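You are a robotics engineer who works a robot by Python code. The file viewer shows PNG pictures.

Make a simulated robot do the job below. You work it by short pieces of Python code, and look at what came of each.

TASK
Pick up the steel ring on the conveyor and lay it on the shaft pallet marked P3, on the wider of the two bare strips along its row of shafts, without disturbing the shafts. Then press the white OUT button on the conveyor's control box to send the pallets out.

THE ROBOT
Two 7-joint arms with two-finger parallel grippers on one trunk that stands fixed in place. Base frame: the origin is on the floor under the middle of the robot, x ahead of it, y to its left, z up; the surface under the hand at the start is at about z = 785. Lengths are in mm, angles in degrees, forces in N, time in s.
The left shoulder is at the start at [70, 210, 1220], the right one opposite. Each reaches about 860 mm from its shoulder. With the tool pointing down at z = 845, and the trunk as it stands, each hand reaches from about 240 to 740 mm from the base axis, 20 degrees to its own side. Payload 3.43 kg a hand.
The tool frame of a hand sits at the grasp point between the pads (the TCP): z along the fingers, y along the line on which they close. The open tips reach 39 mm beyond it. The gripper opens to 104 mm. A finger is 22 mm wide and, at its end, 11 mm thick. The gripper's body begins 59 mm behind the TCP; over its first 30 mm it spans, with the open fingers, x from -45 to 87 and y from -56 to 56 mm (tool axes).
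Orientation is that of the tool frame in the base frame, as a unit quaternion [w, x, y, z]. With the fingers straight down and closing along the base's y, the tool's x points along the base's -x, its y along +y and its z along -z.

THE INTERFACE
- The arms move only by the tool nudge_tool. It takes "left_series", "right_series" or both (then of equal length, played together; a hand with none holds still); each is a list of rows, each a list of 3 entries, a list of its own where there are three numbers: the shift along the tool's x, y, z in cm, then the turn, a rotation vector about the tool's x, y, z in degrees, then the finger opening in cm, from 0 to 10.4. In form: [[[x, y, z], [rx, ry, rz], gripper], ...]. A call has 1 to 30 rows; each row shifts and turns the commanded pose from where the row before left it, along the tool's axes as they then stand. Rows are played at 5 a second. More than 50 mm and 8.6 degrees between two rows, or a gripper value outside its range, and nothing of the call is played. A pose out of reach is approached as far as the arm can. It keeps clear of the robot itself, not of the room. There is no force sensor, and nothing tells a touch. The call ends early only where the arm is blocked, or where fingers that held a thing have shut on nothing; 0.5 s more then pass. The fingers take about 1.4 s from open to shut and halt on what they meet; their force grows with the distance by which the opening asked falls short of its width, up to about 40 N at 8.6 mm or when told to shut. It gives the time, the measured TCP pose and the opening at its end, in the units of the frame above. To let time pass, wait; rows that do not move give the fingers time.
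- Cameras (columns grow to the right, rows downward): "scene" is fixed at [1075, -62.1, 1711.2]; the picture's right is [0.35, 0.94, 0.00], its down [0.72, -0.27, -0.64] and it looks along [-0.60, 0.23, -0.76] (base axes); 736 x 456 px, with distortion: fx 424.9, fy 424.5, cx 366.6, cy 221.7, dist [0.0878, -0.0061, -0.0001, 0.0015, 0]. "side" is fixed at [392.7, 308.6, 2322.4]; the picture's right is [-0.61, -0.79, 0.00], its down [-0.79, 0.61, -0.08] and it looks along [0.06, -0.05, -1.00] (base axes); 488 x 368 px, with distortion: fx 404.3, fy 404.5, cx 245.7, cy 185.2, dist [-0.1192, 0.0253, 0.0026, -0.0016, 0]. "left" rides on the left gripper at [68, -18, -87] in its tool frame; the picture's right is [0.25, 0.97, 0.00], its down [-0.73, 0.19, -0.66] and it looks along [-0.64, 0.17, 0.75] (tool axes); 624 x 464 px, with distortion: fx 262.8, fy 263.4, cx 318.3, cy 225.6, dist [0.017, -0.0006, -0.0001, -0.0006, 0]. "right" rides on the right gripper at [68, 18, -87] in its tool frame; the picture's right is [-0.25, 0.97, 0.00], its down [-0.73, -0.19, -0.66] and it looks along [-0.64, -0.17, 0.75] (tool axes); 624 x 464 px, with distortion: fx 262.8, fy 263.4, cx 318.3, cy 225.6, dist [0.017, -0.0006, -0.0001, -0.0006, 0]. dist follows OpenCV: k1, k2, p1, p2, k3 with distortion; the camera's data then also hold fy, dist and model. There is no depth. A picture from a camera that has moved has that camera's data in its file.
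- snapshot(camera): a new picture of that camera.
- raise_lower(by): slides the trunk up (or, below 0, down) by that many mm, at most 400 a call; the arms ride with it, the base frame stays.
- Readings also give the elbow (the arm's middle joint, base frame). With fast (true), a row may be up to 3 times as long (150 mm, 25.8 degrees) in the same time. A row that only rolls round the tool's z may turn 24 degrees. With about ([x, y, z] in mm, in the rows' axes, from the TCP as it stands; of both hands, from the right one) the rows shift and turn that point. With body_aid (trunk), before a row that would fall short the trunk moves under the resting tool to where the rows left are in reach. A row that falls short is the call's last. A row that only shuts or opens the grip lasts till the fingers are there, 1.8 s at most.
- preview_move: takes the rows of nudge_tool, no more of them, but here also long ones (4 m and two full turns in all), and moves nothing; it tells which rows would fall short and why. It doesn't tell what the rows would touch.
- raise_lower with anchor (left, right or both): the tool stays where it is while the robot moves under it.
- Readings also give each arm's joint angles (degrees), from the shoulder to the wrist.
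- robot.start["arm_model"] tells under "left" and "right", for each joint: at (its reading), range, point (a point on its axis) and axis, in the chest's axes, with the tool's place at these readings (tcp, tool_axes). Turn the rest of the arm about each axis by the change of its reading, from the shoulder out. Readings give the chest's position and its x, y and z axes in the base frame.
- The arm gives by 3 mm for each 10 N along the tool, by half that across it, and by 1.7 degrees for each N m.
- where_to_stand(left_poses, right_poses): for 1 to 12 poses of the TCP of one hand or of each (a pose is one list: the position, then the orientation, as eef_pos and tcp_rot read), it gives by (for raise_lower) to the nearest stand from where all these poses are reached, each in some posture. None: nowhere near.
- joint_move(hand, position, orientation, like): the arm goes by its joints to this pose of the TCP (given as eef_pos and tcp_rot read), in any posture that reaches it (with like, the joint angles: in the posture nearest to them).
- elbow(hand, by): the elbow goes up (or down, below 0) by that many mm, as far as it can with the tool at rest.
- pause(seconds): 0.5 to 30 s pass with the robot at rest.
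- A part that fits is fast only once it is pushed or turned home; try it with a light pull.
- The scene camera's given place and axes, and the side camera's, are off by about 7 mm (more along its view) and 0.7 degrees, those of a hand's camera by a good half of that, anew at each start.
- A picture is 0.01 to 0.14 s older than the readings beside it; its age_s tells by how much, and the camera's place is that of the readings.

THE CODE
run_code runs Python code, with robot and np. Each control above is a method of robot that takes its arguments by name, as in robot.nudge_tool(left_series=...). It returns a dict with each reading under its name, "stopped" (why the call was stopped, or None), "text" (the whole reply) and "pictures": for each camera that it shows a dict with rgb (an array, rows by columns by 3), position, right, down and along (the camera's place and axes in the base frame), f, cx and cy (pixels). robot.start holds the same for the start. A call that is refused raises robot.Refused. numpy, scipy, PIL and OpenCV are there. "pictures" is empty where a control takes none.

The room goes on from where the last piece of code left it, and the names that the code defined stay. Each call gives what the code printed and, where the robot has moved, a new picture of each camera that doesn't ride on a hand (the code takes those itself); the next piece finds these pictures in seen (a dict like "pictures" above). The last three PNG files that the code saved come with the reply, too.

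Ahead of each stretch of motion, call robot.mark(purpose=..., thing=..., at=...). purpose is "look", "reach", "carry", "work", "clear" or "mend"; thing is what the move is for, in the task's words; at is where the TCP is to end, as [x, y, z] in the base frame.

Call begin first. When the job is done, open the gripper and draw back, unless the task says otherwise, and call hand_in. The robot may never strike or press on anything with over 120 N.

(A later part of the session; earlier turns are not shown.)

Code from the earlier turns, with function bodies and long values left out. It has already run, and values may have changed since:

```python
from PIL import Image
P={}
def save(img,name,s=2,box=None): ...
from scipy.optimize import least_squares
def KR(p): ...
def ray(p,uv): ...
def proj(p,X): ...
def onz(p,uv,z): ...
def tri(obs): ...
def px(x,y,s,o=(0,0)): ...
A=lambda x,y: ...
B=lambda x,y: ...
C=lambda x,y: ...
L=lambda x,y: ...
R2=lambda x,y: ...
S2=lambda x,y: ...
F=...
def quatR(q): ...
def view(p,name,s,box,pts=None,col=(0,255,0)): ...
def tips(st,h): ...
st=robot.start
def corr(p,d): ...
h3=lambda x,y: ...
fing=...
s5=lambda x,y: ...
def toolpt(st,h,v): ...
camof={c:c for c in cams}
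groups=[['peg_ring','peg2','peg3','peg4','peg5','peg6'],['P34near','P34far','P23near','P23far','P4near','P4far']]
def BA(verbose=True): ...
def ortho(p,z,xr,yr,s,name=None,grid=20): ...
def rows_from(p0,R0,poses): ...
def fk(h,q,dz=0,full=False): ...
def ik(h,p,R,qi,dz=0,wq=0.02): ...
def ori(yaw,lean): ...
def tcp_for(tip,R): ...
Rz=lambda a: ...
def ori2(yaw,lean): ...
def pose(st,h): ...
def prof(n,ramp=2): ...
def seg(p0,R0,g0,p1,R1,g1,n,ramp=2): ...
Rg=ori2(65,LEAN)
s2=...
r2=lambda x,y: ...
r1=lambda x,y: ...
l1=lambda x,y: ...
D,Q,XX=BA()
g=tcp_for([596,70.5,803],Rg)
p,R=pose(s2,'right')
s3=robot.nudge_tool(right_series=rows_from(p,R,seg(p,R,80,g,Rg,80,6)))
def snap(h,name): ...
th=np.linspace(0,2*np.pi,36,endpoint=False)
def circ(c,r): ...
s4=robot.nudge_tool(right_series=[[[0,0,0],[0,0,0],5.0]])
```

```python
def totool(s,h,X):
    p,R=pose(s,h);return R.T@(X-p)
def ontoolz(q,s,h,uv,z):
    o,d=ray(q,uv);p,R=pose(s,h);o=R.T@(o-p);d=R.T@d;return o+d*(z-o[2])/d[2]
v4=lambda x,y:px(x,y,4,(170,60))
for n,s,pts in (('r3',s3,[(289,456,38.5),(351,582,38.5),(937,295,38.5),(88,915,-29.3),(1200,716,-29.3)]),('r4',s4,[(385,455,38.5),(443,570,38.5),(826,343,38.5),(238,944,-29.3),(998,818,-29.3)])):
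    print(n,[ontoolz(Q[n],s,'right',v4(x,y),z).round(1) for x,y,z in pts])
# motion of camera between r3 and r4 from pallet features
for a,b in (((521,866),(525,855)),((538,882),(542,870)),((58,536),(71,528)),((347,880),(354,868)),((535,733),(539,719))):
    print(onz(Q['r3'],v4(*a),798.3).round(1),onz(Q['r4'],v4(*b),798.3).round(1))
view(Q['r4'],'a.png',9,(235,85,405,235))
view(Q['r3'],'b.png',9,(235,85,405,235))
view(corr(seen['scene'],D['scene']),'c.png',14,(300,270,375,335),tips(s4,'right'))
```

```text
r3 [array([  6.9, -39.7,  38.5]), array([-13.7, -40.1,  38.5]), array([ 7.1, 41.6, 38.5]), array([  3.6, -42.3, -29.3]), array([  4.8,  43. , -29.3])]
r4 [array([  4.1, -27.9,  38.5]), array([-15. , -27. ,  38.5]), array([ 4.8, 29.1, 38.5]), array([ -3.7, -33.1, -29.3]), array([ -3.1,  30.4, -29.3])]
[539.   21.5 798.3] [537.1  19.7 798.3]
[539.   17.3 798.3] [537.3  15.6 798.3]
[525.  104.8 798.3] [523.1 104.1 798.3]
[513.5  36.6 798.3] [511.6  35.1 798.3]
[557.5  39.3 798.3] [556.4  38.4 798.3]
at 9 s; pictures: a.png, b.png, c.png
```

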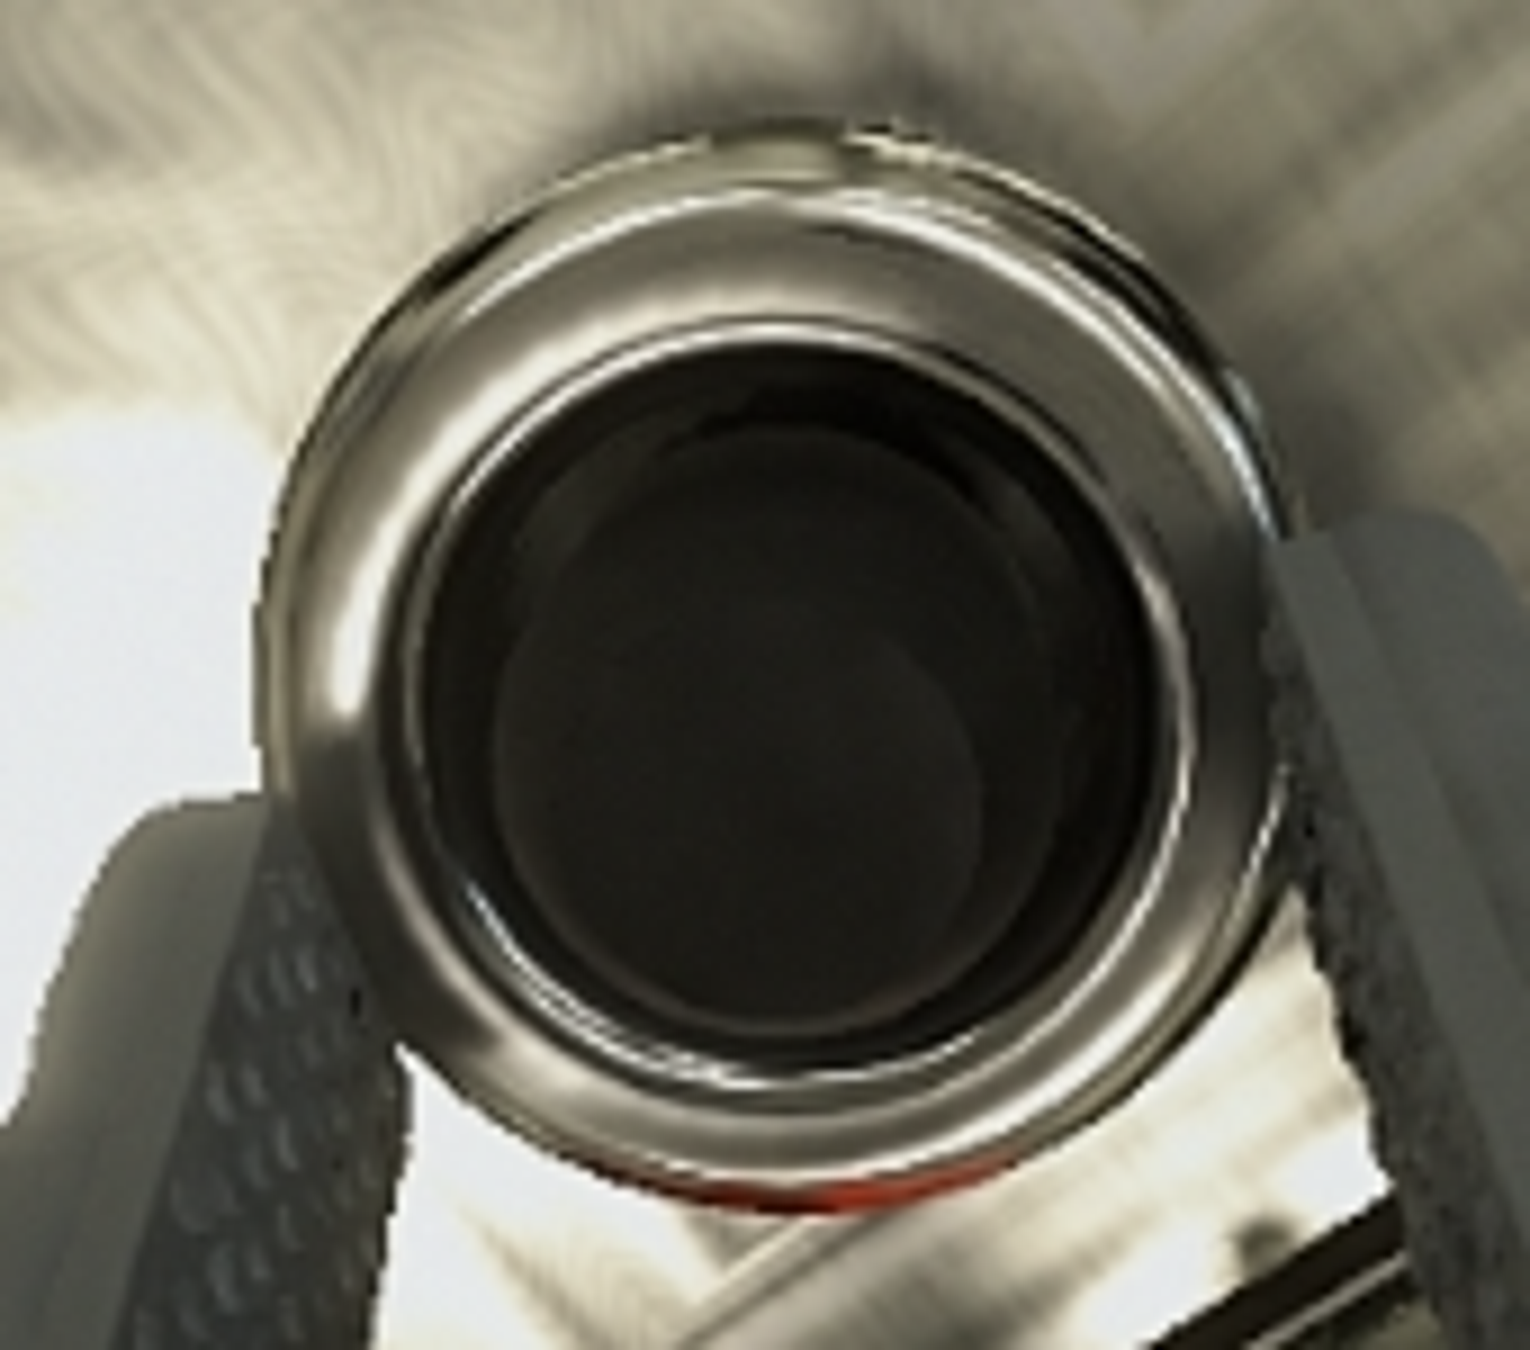

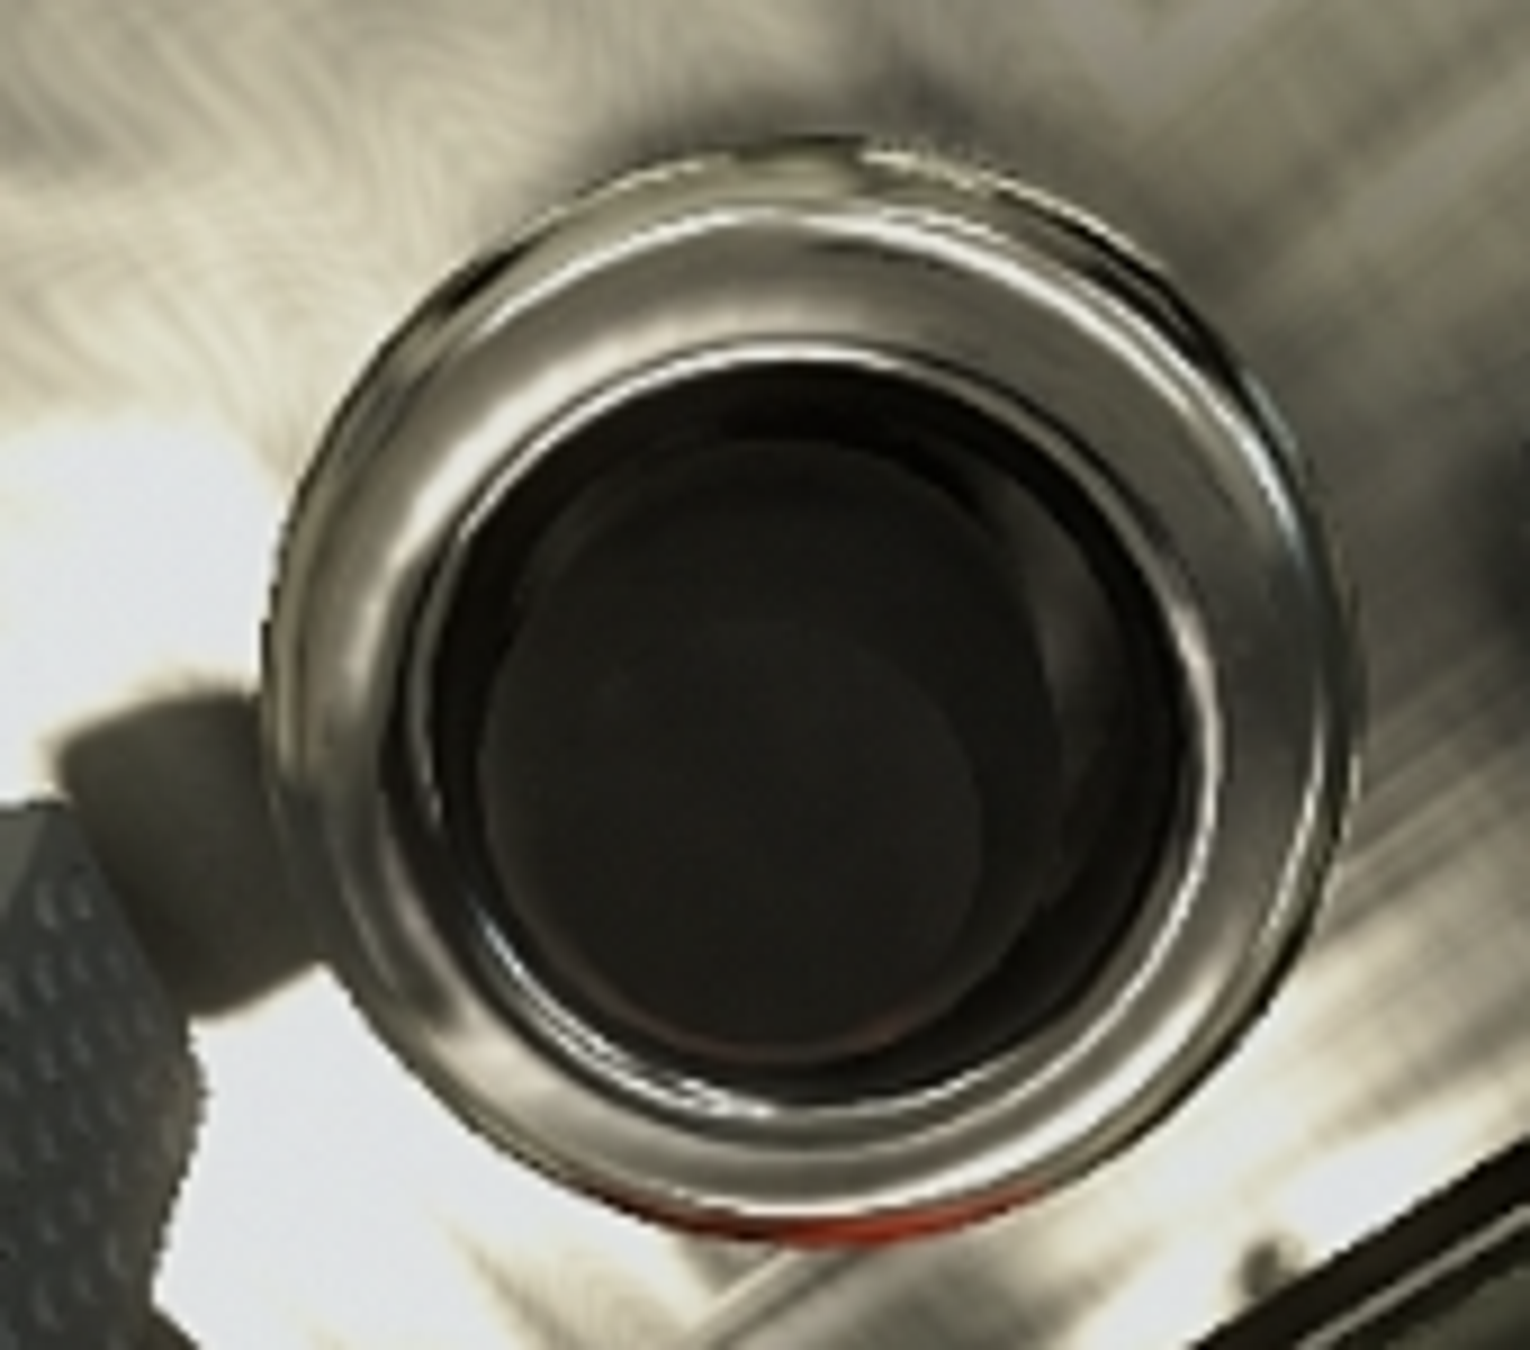

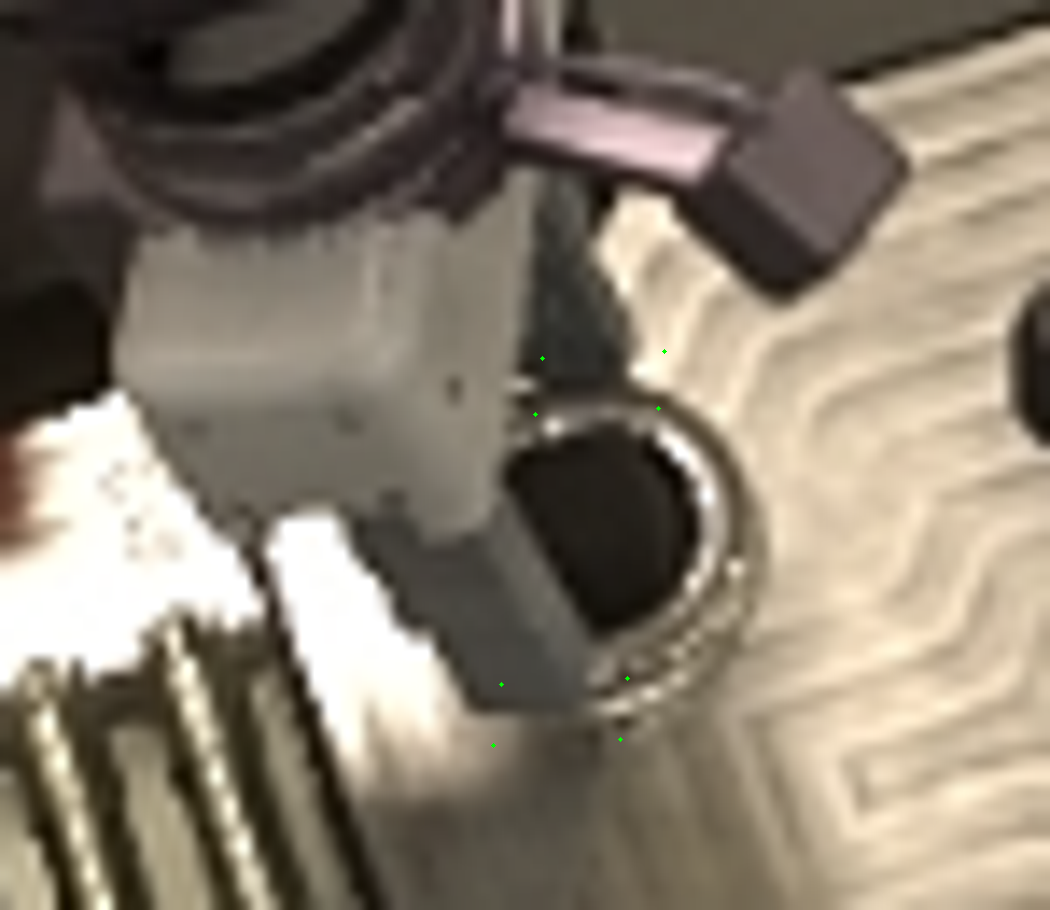

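```python
def ontoolx(q,s,h,uv,x):
    o,d=ray(q,uv);p,R=pose(s,h);o=R.T@(o-p);d=R.T@d;return o+d*(x-o[0])/d[0]
print(totool(s4,'right',Q['r4']['position']))
print([ontoolx(Q['right'],st,'right',uv,10.4*k[0]).round(1) for k,uv in fing['right']])
for n,s,pts in (('r3',s3,[(289,456,1),(351,582,-1),(937,295,1),(88,915,1),(1200,716,1)]),('r4',s4,[(385,455,1),(443,570,-1),(826,343,1),(238,944,1),(998,818,1)])):
    print(n,[ontoolx(Q[n],s,'right',v4(x,y),10.4*z).round(1) for x,y,z in pts])
save(P['r4']['rgb'],'a.png',2.5)
ims=[ortho(Q[n],798.3,(500,700),(-20,200),3.5,None,10) for n in ('r2','r3','r4','r1')]
Image.fromarray(np.vstack([np.hstack(ims[:2]),np.hstack(ims[2:])])).save('b.png')
pts=np.vstack([circ([595,68,800],29.5),circ([595,68,808],29.5),circ([595,68,816],22)])
view(Q['left'],'c.png',14,(0,95,70,155),pts)
```

```text
[ 63.3703456   16.98021963 -82.09299268]
[array([ 10.4, -52.3,  38.5]), array([-10.4, -52.2,  39. ]), array([ 10.4, -51.6, -29.8]), array([-10.4, -52.5, -29.4]), array([10.4, 51.9, 38.1]), array([-10.4,  52.2,  39.6]), array([ 10.4,  52.4, -28.7]), array([-10.4,  52.2, -29.2])]
r3 [array([ 10.4, -36.1,  30.9]), array([-10.4, -37.7,  33.3]), array([10.4, 40.2, 31.5]), array([ 10.4, -35.5, -35.3]), array([ 10.4,  40.5, -34.3])]
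r4 [array([ 10.4, -23.1,  25.7]), array([-10.4, -24.4,  31.5]), array([10.4, 27.9, 27. ]), array([ 10.4, -22.6, -40.4]), array([ 10.4,  27.6, -40. ])]
at 9 s; pictures: a.png, b.png, c.png
```

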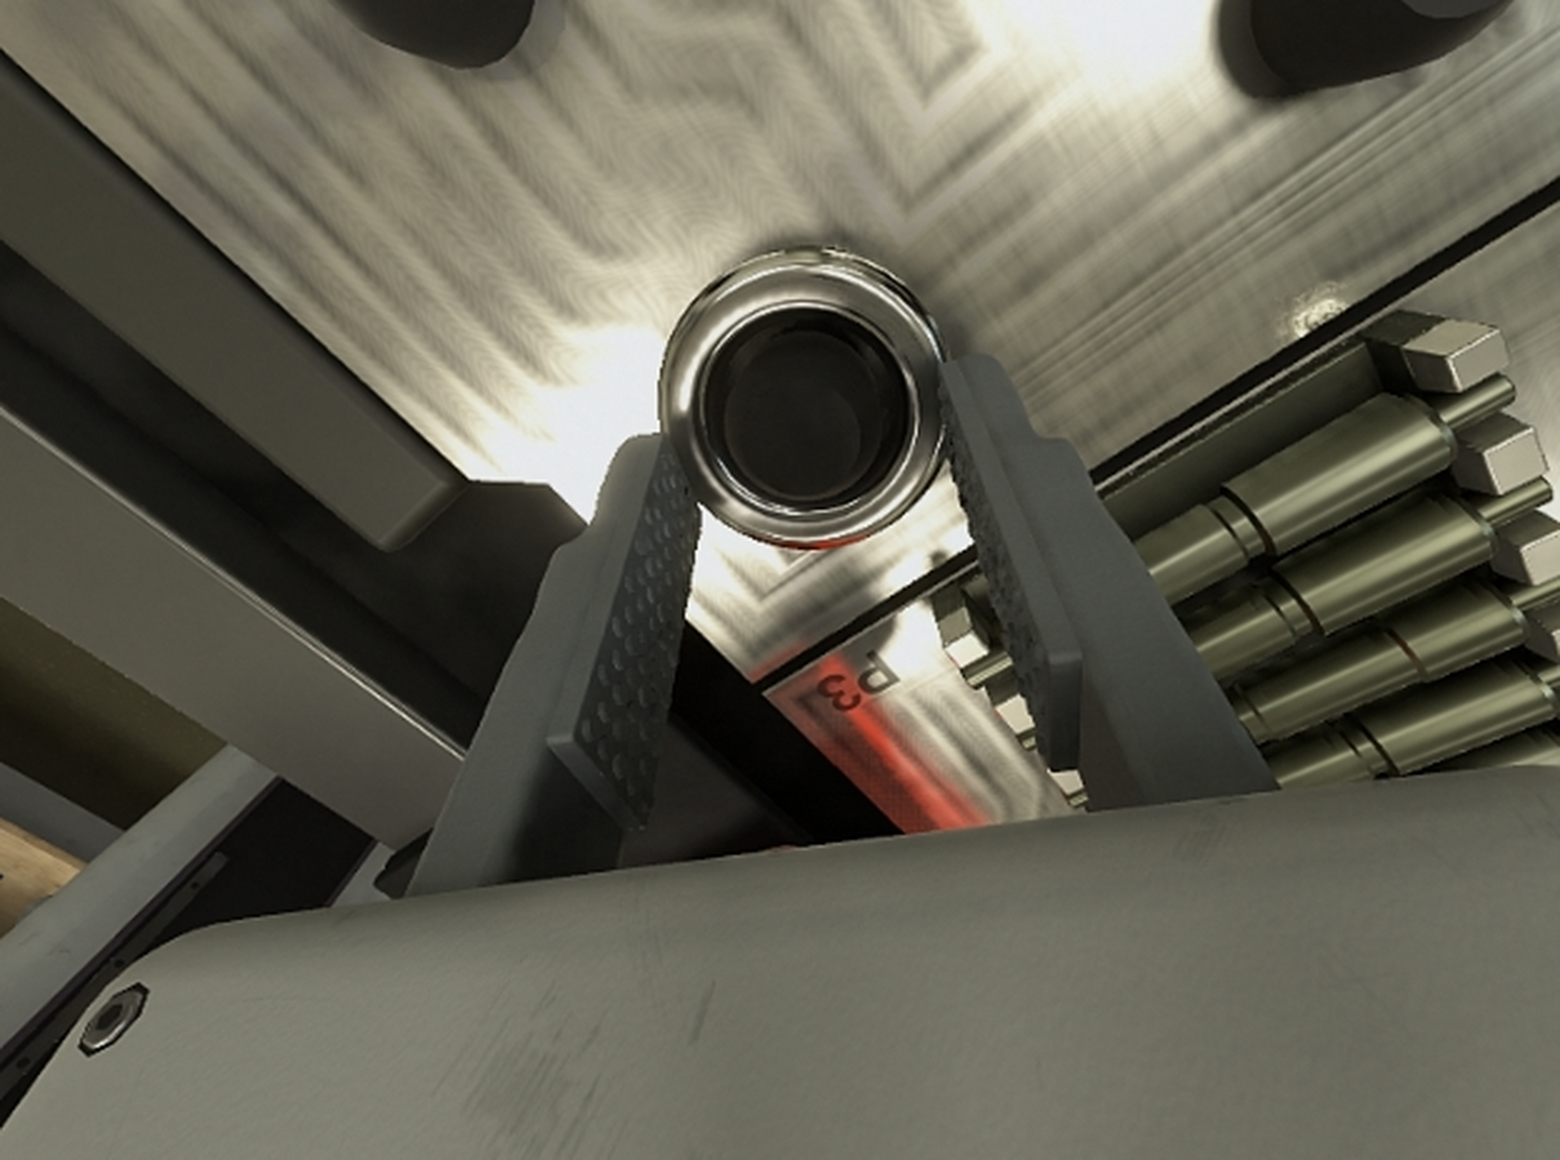

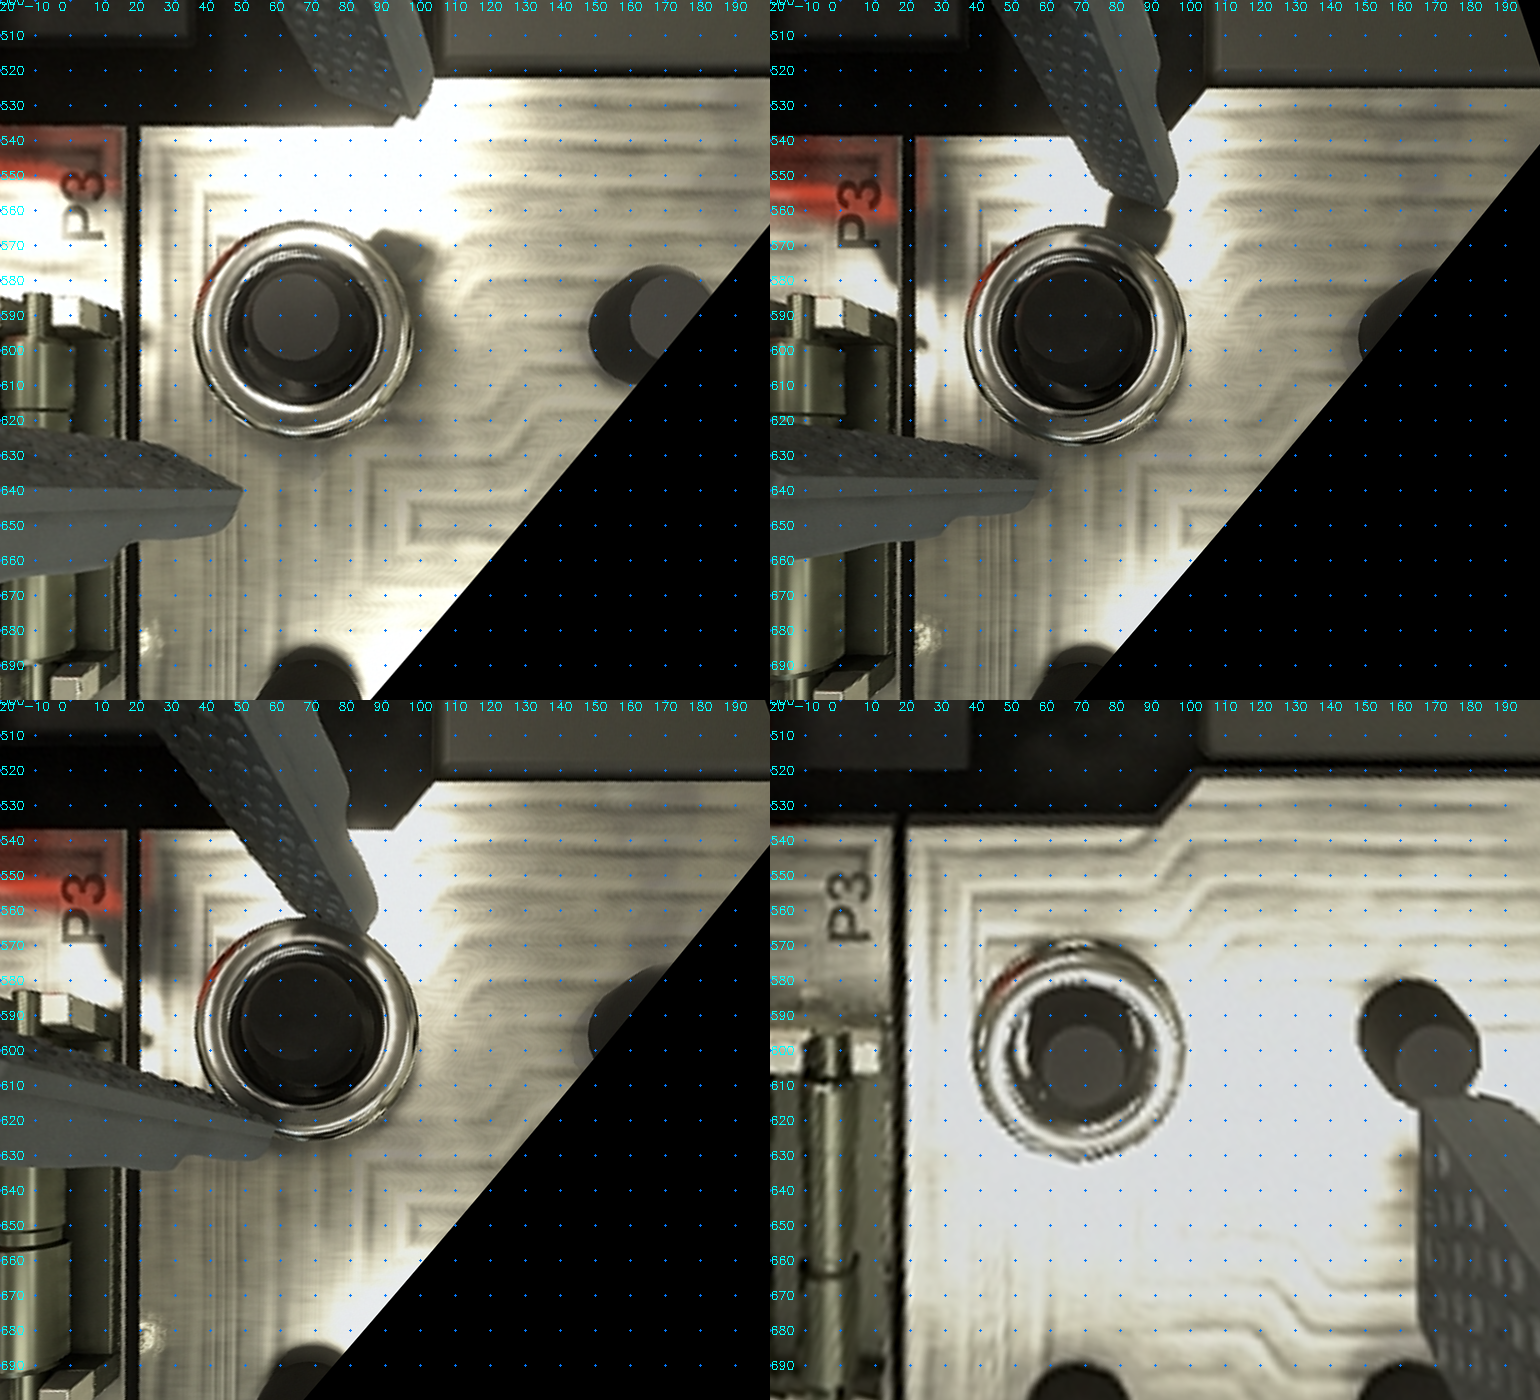

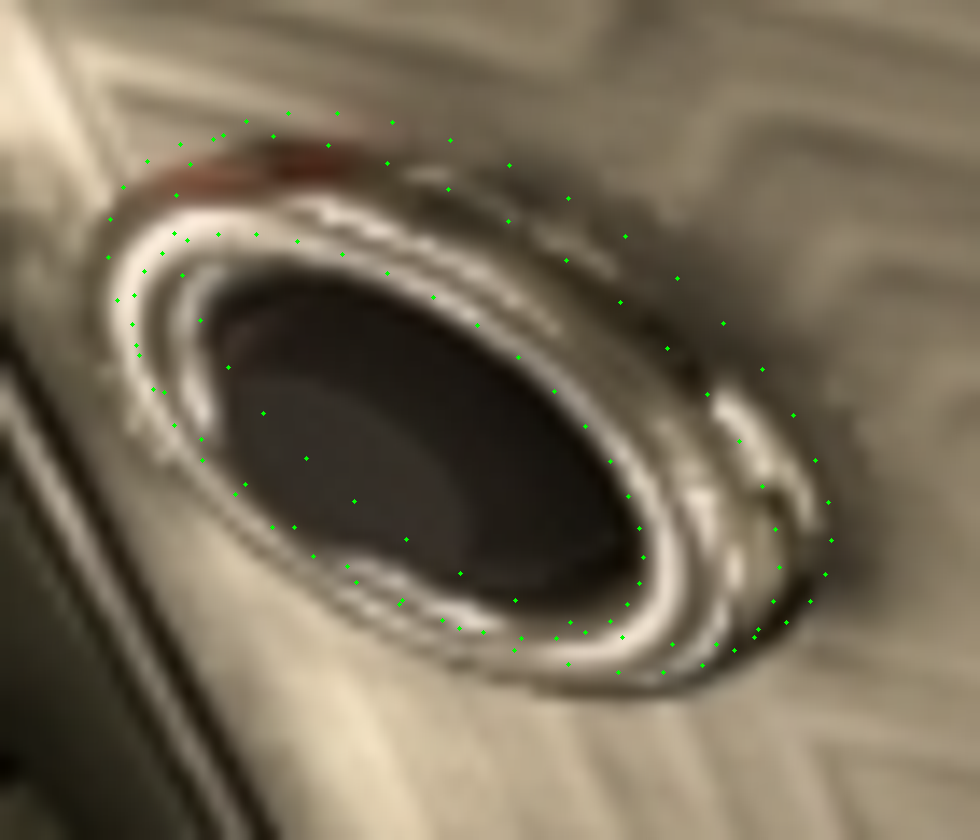

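```python
p,R=pose(s4,'right')
robot.mark(purpose='mend',thing='steel ring',at=[float(v) for v in p+R[:,2]*11.3])
z3=[0,0,0]
s5=robot.nudge_tool(right_series=[[z3,z3,6.7],[[0,0,.45],z3,6.7],[[0,0,.45],z3,6.7],[[0,0,.23],z3,6.7],[z3,z3,4.8]]);print(s5['text'])
snap('right','r5')
view(Q['r5'],'a.png',4,(170,60,500,340),circ([595,68.5,808],29.5))
ortho(Q['r5'],798.3,(500,700),(-20,200),3.5,'b.png',10)
```

```text
time: 11.4
left_eef_pos: [403.7, 477.0, 1035.5]
left_tcp_rot: [-0.001, 0.001, 1.0, -0.001]
left_opening: 104.0
left_joint angles: [-13.7, 135.3, 4.1, 102.4, -64.6, 39.4, 119.1]
left_elbow: [159.1, 459.9, 1350.1]
right_eef_pos: [591.2, 64.4, 831.8]
right_tcp_rot: [-0.06, 0.838, 0.535, 0.094]
right_opening: 60.0
right_joint angles: [103.3, -3.6, -122.0, 68.9, -49.6, 21.1, -75.4]
right_elbow: [417.0, -160.6, 1176.5]
right joints allow a turn about the tool's z of: [270.0, -110.0]
trunk travel left (down, up): [-605.0, 335.0]
chest position: [3.4, 1.7, 1110.6]
chest axes: [[1.0, 0.0, -0.003], [-0.0001, 1.0, -0.0018], [0.003, 0.0018, 1.0]]
at 11 s; pictures: scene, side, a.png, b.png
```

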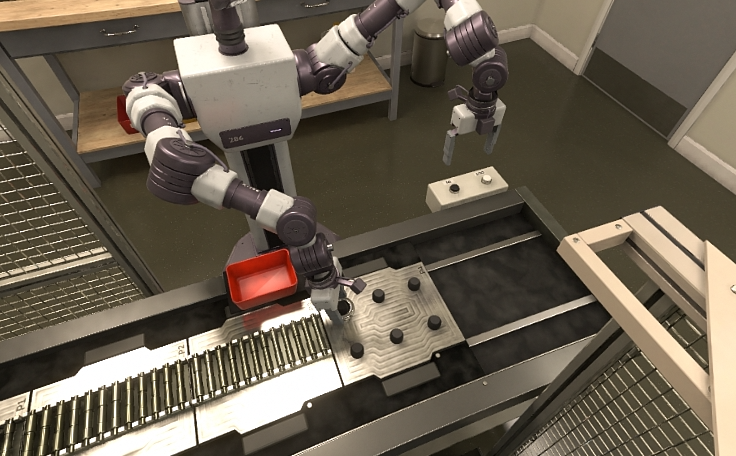

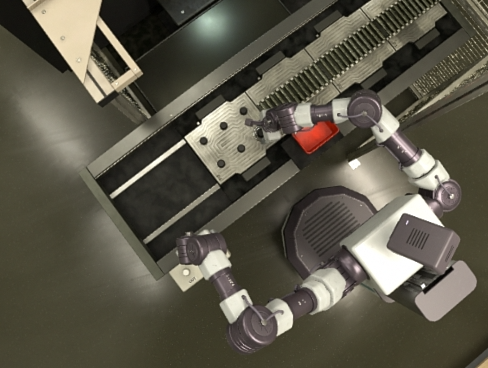

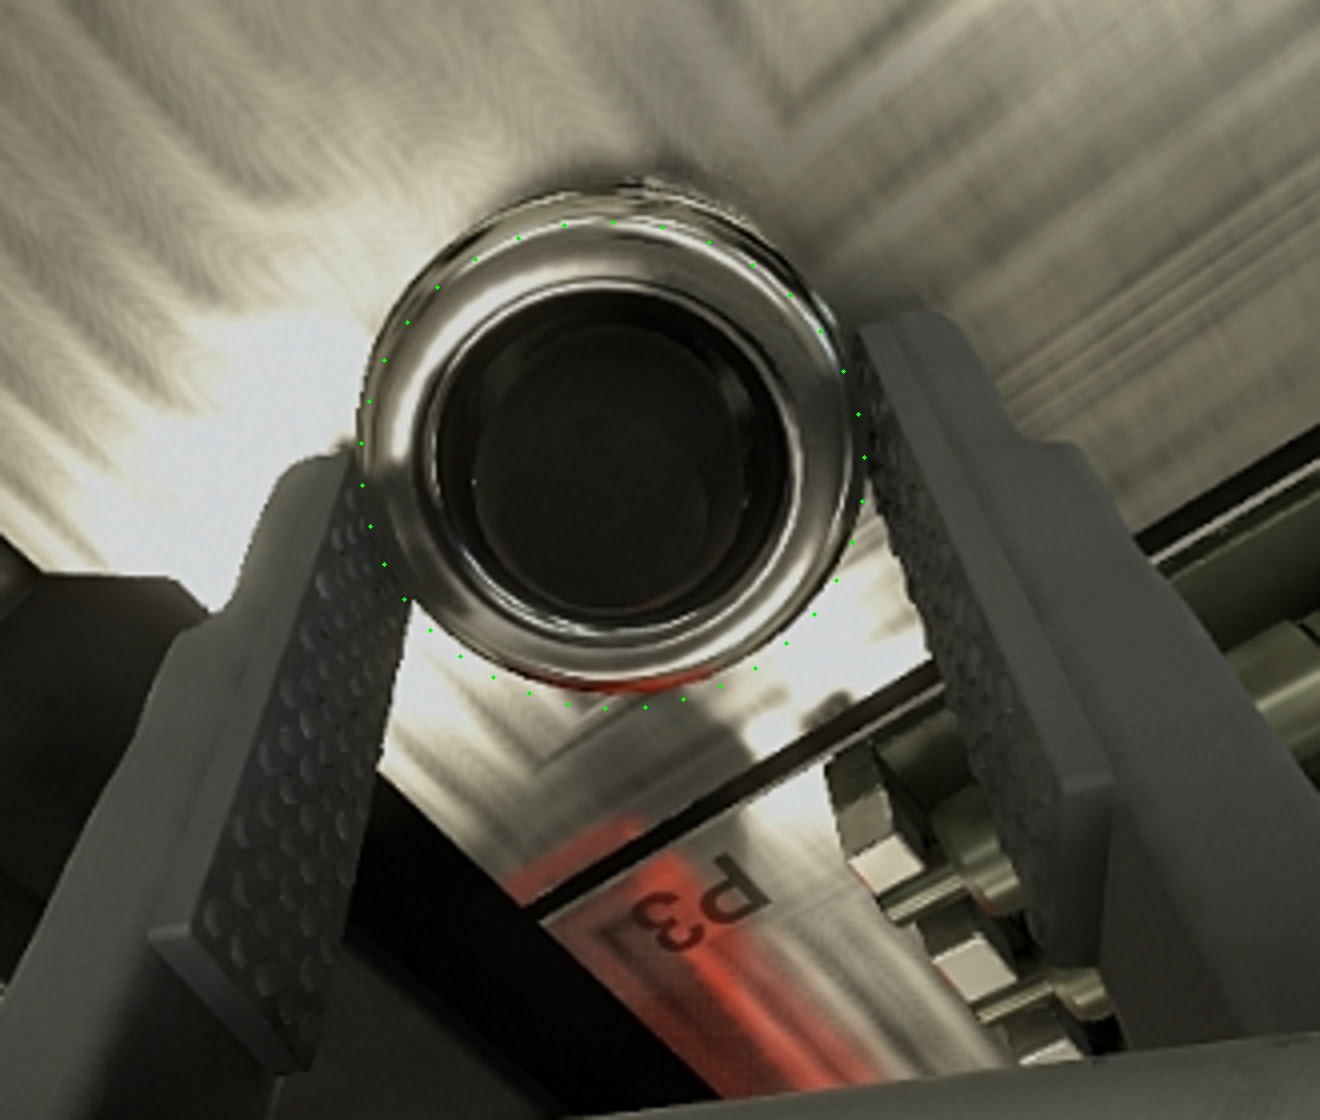

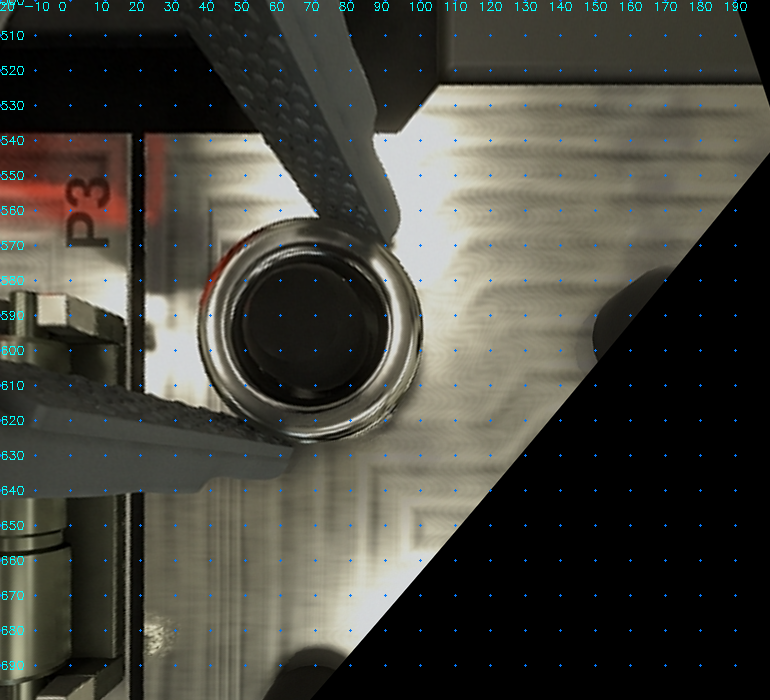

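```python
p,R=pose(s5,'right');pg,Rgm=p.copy(),R.copy()
Rpl=Rz(-57)@R
place=np.array([725.5,-138,831.8])
robot.mark(purpose='carry',thing='steel ring',at=[float(v) for v in place])
poses=[(p+[0,0,h],R,48) for h in (4,11,21,33,45)]
n=12
for s in prof(n,3):
    xy=p+(place-p)*s
    z=p[2]+np.interp(s,[0,.028,.085,.17,.7,.9,1],[45,55,61,64,62,50,38])
    poses.append((np.array([xy[0],xy[1],z]),Rz(-57*s)@R,48))
rows=rows_from(p,R,poses)
pv=robot.preview_move(right_series=rows+rows_from(poses[-1][0],Rpl,[(place,Rpl,48)]));print(pv['text'])
if 'every row' in pv['text']:
    s6=robot.nudge_tool(right_series=rows);print(s6['text'])
    snap('right','r6')
    save(P['r6']['rgb'],'a.png',2.5)
    ortho(Q['r6'],798.3,(600,830),(-280,10),4,'b.png',10)
```

```text
every row is in reach
time: 15.4
left_eef_pos: [404.2, 477.2, 1035.2]
left_tcp_rot: [-0.001, 0.001, 1.0, -0.001]
left_opening: 104.0
left_joint angles: [-13.4, 135.2, 4.0, 102.6, -64.6, 39.3, 119.0]
left_elbow: [157.0, 458.7, 1347.4]
right_eef_pos: [728.9, -138.6, 866.8]
right_tcp_rot: [-0.009, 0.991, 0.072, 0.11]
right_opening: 60.0
right_joint angles: [98.7, -1.0, -132.9, 29.5, -60.0, 35.0, -56.1]
right_elbow: [422.7, -179.1, 1144.9]
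right joints allow a turn about the tool's z of: [230.0, -130.0]
trunk travel left (down, up): [-605.0, 335.0]
chest position: [4.0, 1.3, 1110.4]
chest axes: [[1.0, 0.0, -0.0045], [0.0, 1.0, -0.0016], [0.0045, 0.0016, 1.0]]
at 15 s; pictures: scene, side, a.png, b.png
```

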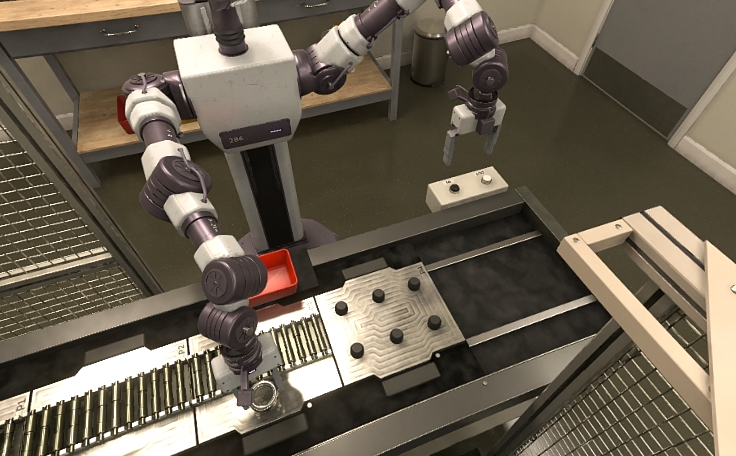

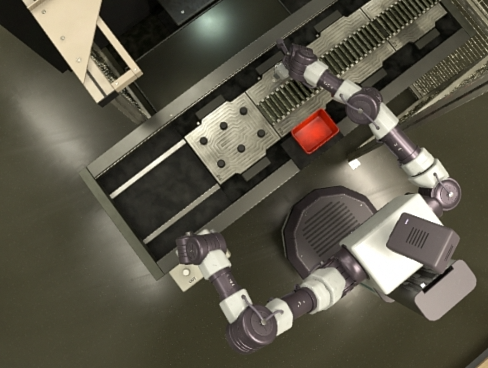

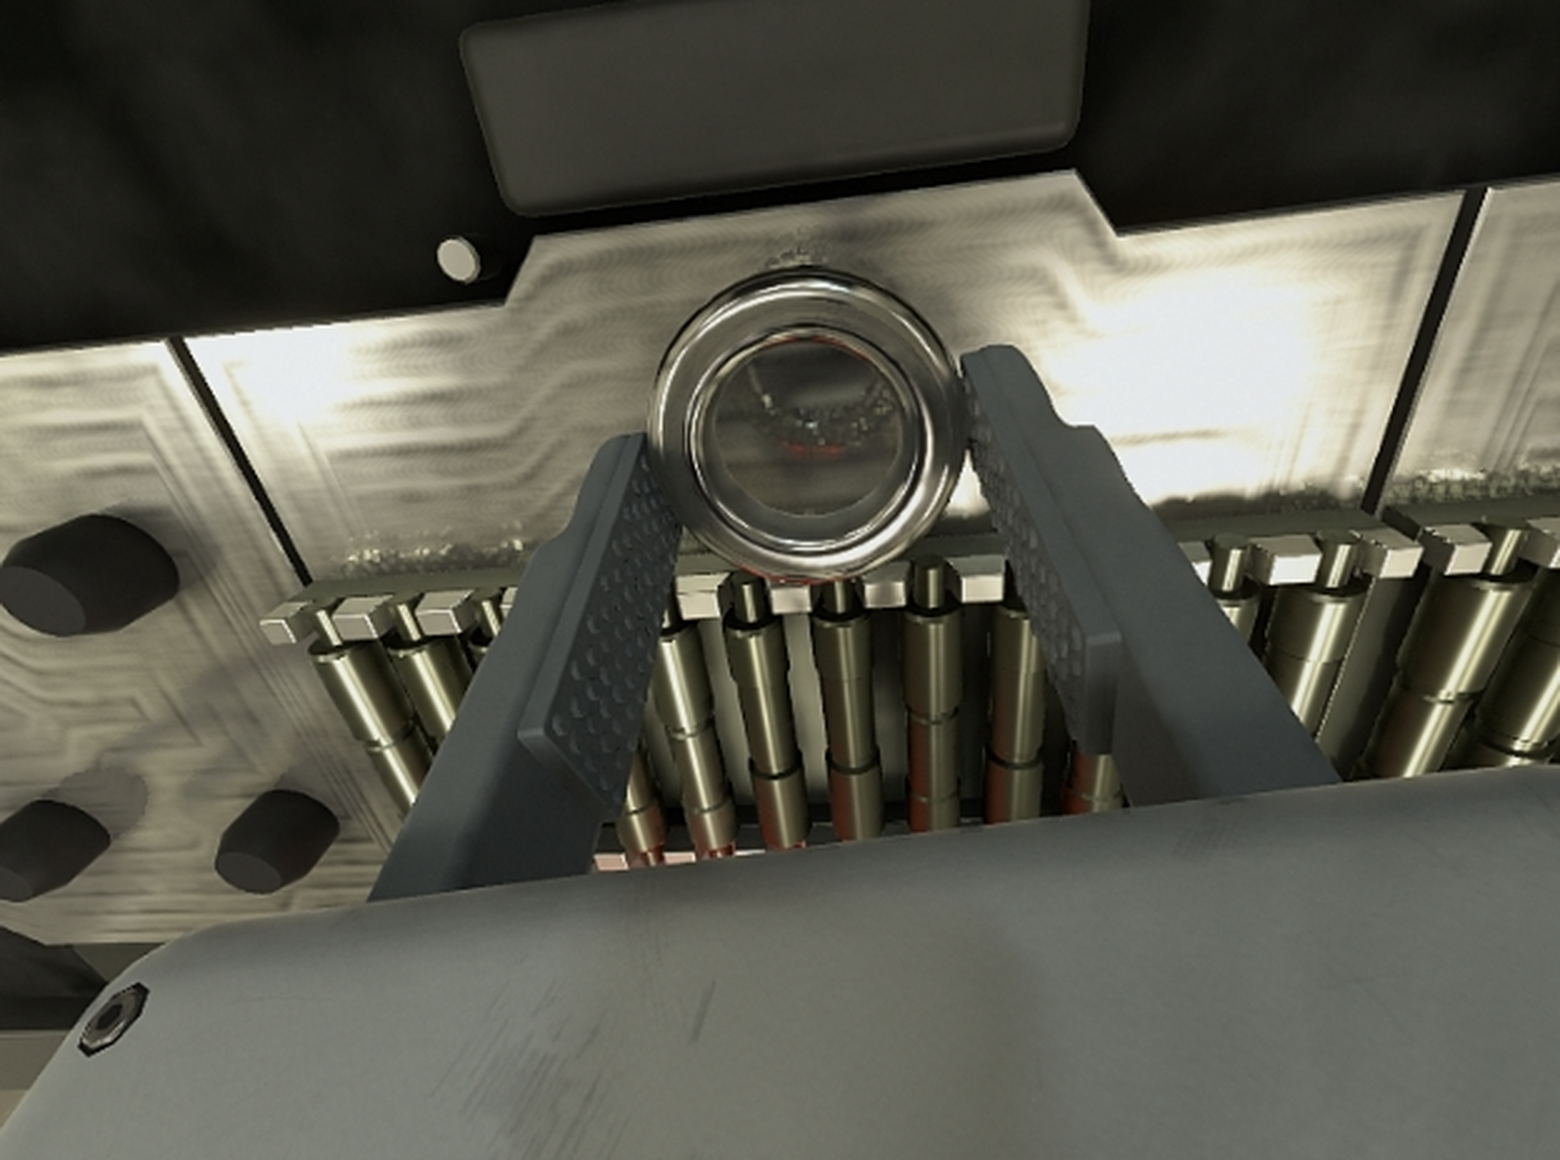

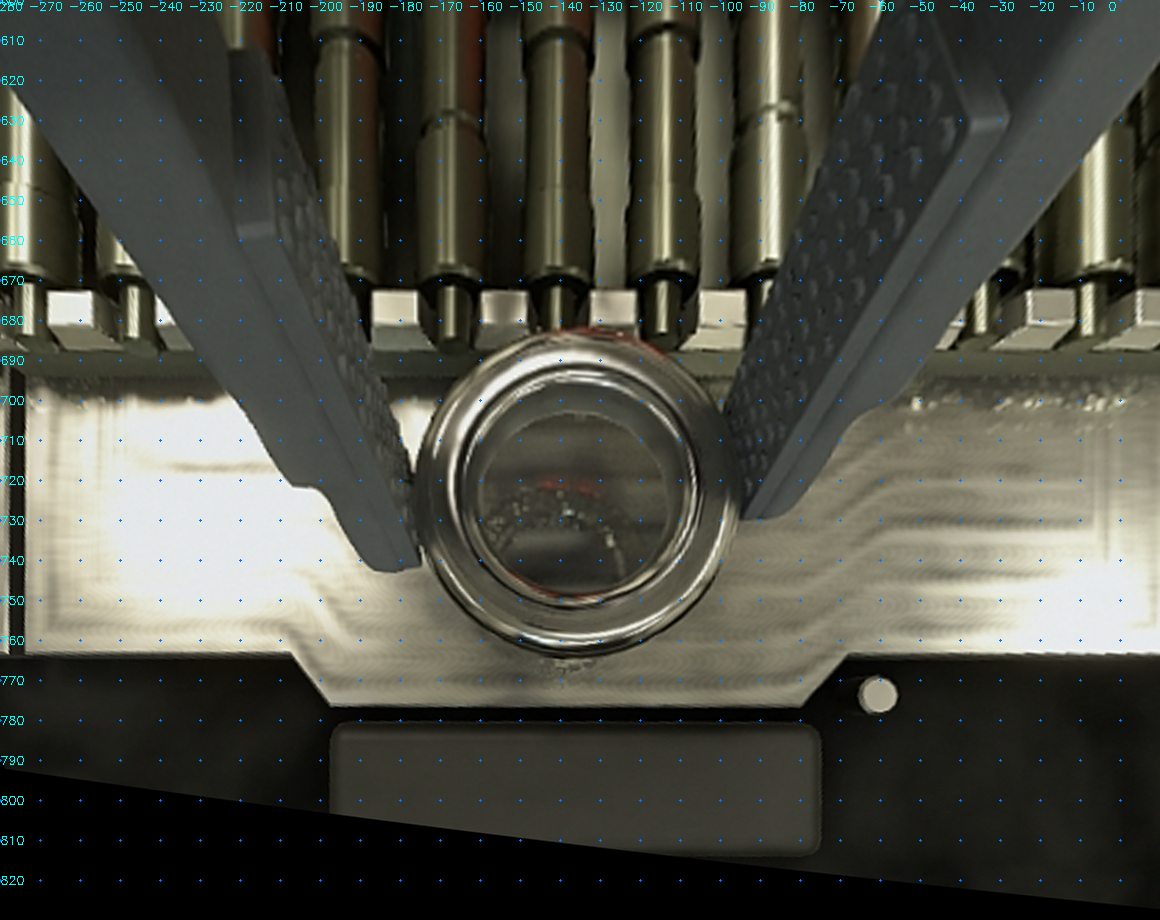

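```python
q=Q['r6'];print(q['position'])
a=onz(q,px(175,338,2.5),798.3);b=onz(q,px(1477,189,2.5),798.3);print(a,b,np.linalg.norm(a-b),np.linalg.norm(XX['P34far']-XX['P23far']),np.linalg.norm(XX['P34near']-XX['P23near']))
print(onz(q,px(249,871,2.5),820),onz(q,px(28,600,2.5),820))
def ringfit(q,uvs,z):
    X=np.array([onz(q,uv,z) for uv in uvs])
    s=least_squares(lambda c:np.linalg.norm(X[:,:2]-c[:2],axis=1)-c[2],[X[:,0].mean(),X[:,1].mean(),30]);return s.x,s.fun.round(1)
u6=[px(x,y,2.5) for x,y in [(800,266),(700,305),(648,420),(700,541),(810,585),(925,537),(969,420),(920,305)]]
u5=[v4(x,y) for x,y in [(600,187),(430,270),(357,440),(440,626),(620,694),(790,622),(867,450),(790,258)]]
print(ringfit(q,u6,841),ringfit(Q['r5'],u5,806),Q['r5']['position'])
```

```text
[ 775.70234553 -149.80929919  960.91661224]
[763.52039888  17.42830578 798.3       ] [ 763.285701   -276.02487915  798.3       ] 293.45327878512575 293.4149755171242 293.61888415052056
[593.33459543  71.82128893 820.        ] [704.70271269  75.48477468 820.        ]
(array([ 736.95680065, -139.93239524,   30.5404821 ]), array([-0. ,  0.1, -0.3, -0. ,  0.4, -0.1, -0.5,  0.5])) (array([596.21699824,  70.11987263,  30.24283502]), array([ 0.4, -0.5, -0.1,  0.2,  0.3, -0.3, -0.3,  0.3])) [625.99319451  96.75325566 926.50870651]
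at 15 s; pictures: none, as the robot has not moved
```

```python
p,R=pose(s6,'right')
tgt=p+[-3.5,1.5,-34.3]
robot.mark(purpose='carry',thing='steel ring',at=[float(v) for v in tgt])
s7=robot.nudge_tool(right_series=rows_from(p,R,seg(p,R,48,tgt,R,48,6)));print(s7['text'])
snap('right','r7')
save(P['r7']['rgb'],'a.png',2.5)
ortho(Q['r7'],798.3,(600,830),(-290,30),4,'b.png',10)
print(Q['r7']['position'])
```

```text
time: 17.6
left_eef_pos: [403.6, 477.2, 1035.4]
left_tcp_rot: [-0.001, 0.001, 1.0, -0.001]
left_opening: 104.0
left_joint angles: [-13.4, 135.2, 4.0, 102.6, -64.6, 39.3, 119.0]
left_elbow: [157.0, 458.7, 1347.4]
right_eef_pos: [720.7, -137.7, 833.0]
right_tcp_rot: [-0.008, 0.991, 0.07, 0.112]
right_opening: 60.0
right_joint angles: [96.2, 1.5, -128.6, 34.1, -58.7, 28.1, -55.1]
right_elbow: [430.1, -191.8, 1131.5]
right joints allow a turn about the tool's z of: [240.0, -130.0]
trunk travel left (down, up): [-605.0, 335.0]
chest position: [3.8, 0.9, 1110.6]
chest axes: [[1.0, 0.0001, -0.0038], [-0.0001, 1.0, -0.0016], [0.0038, 0.0016, 1.0]]
[ 767.62131984 -148.19827     927.30959822]
at 18 s; pictures: scene, side, a.png, b.png
```

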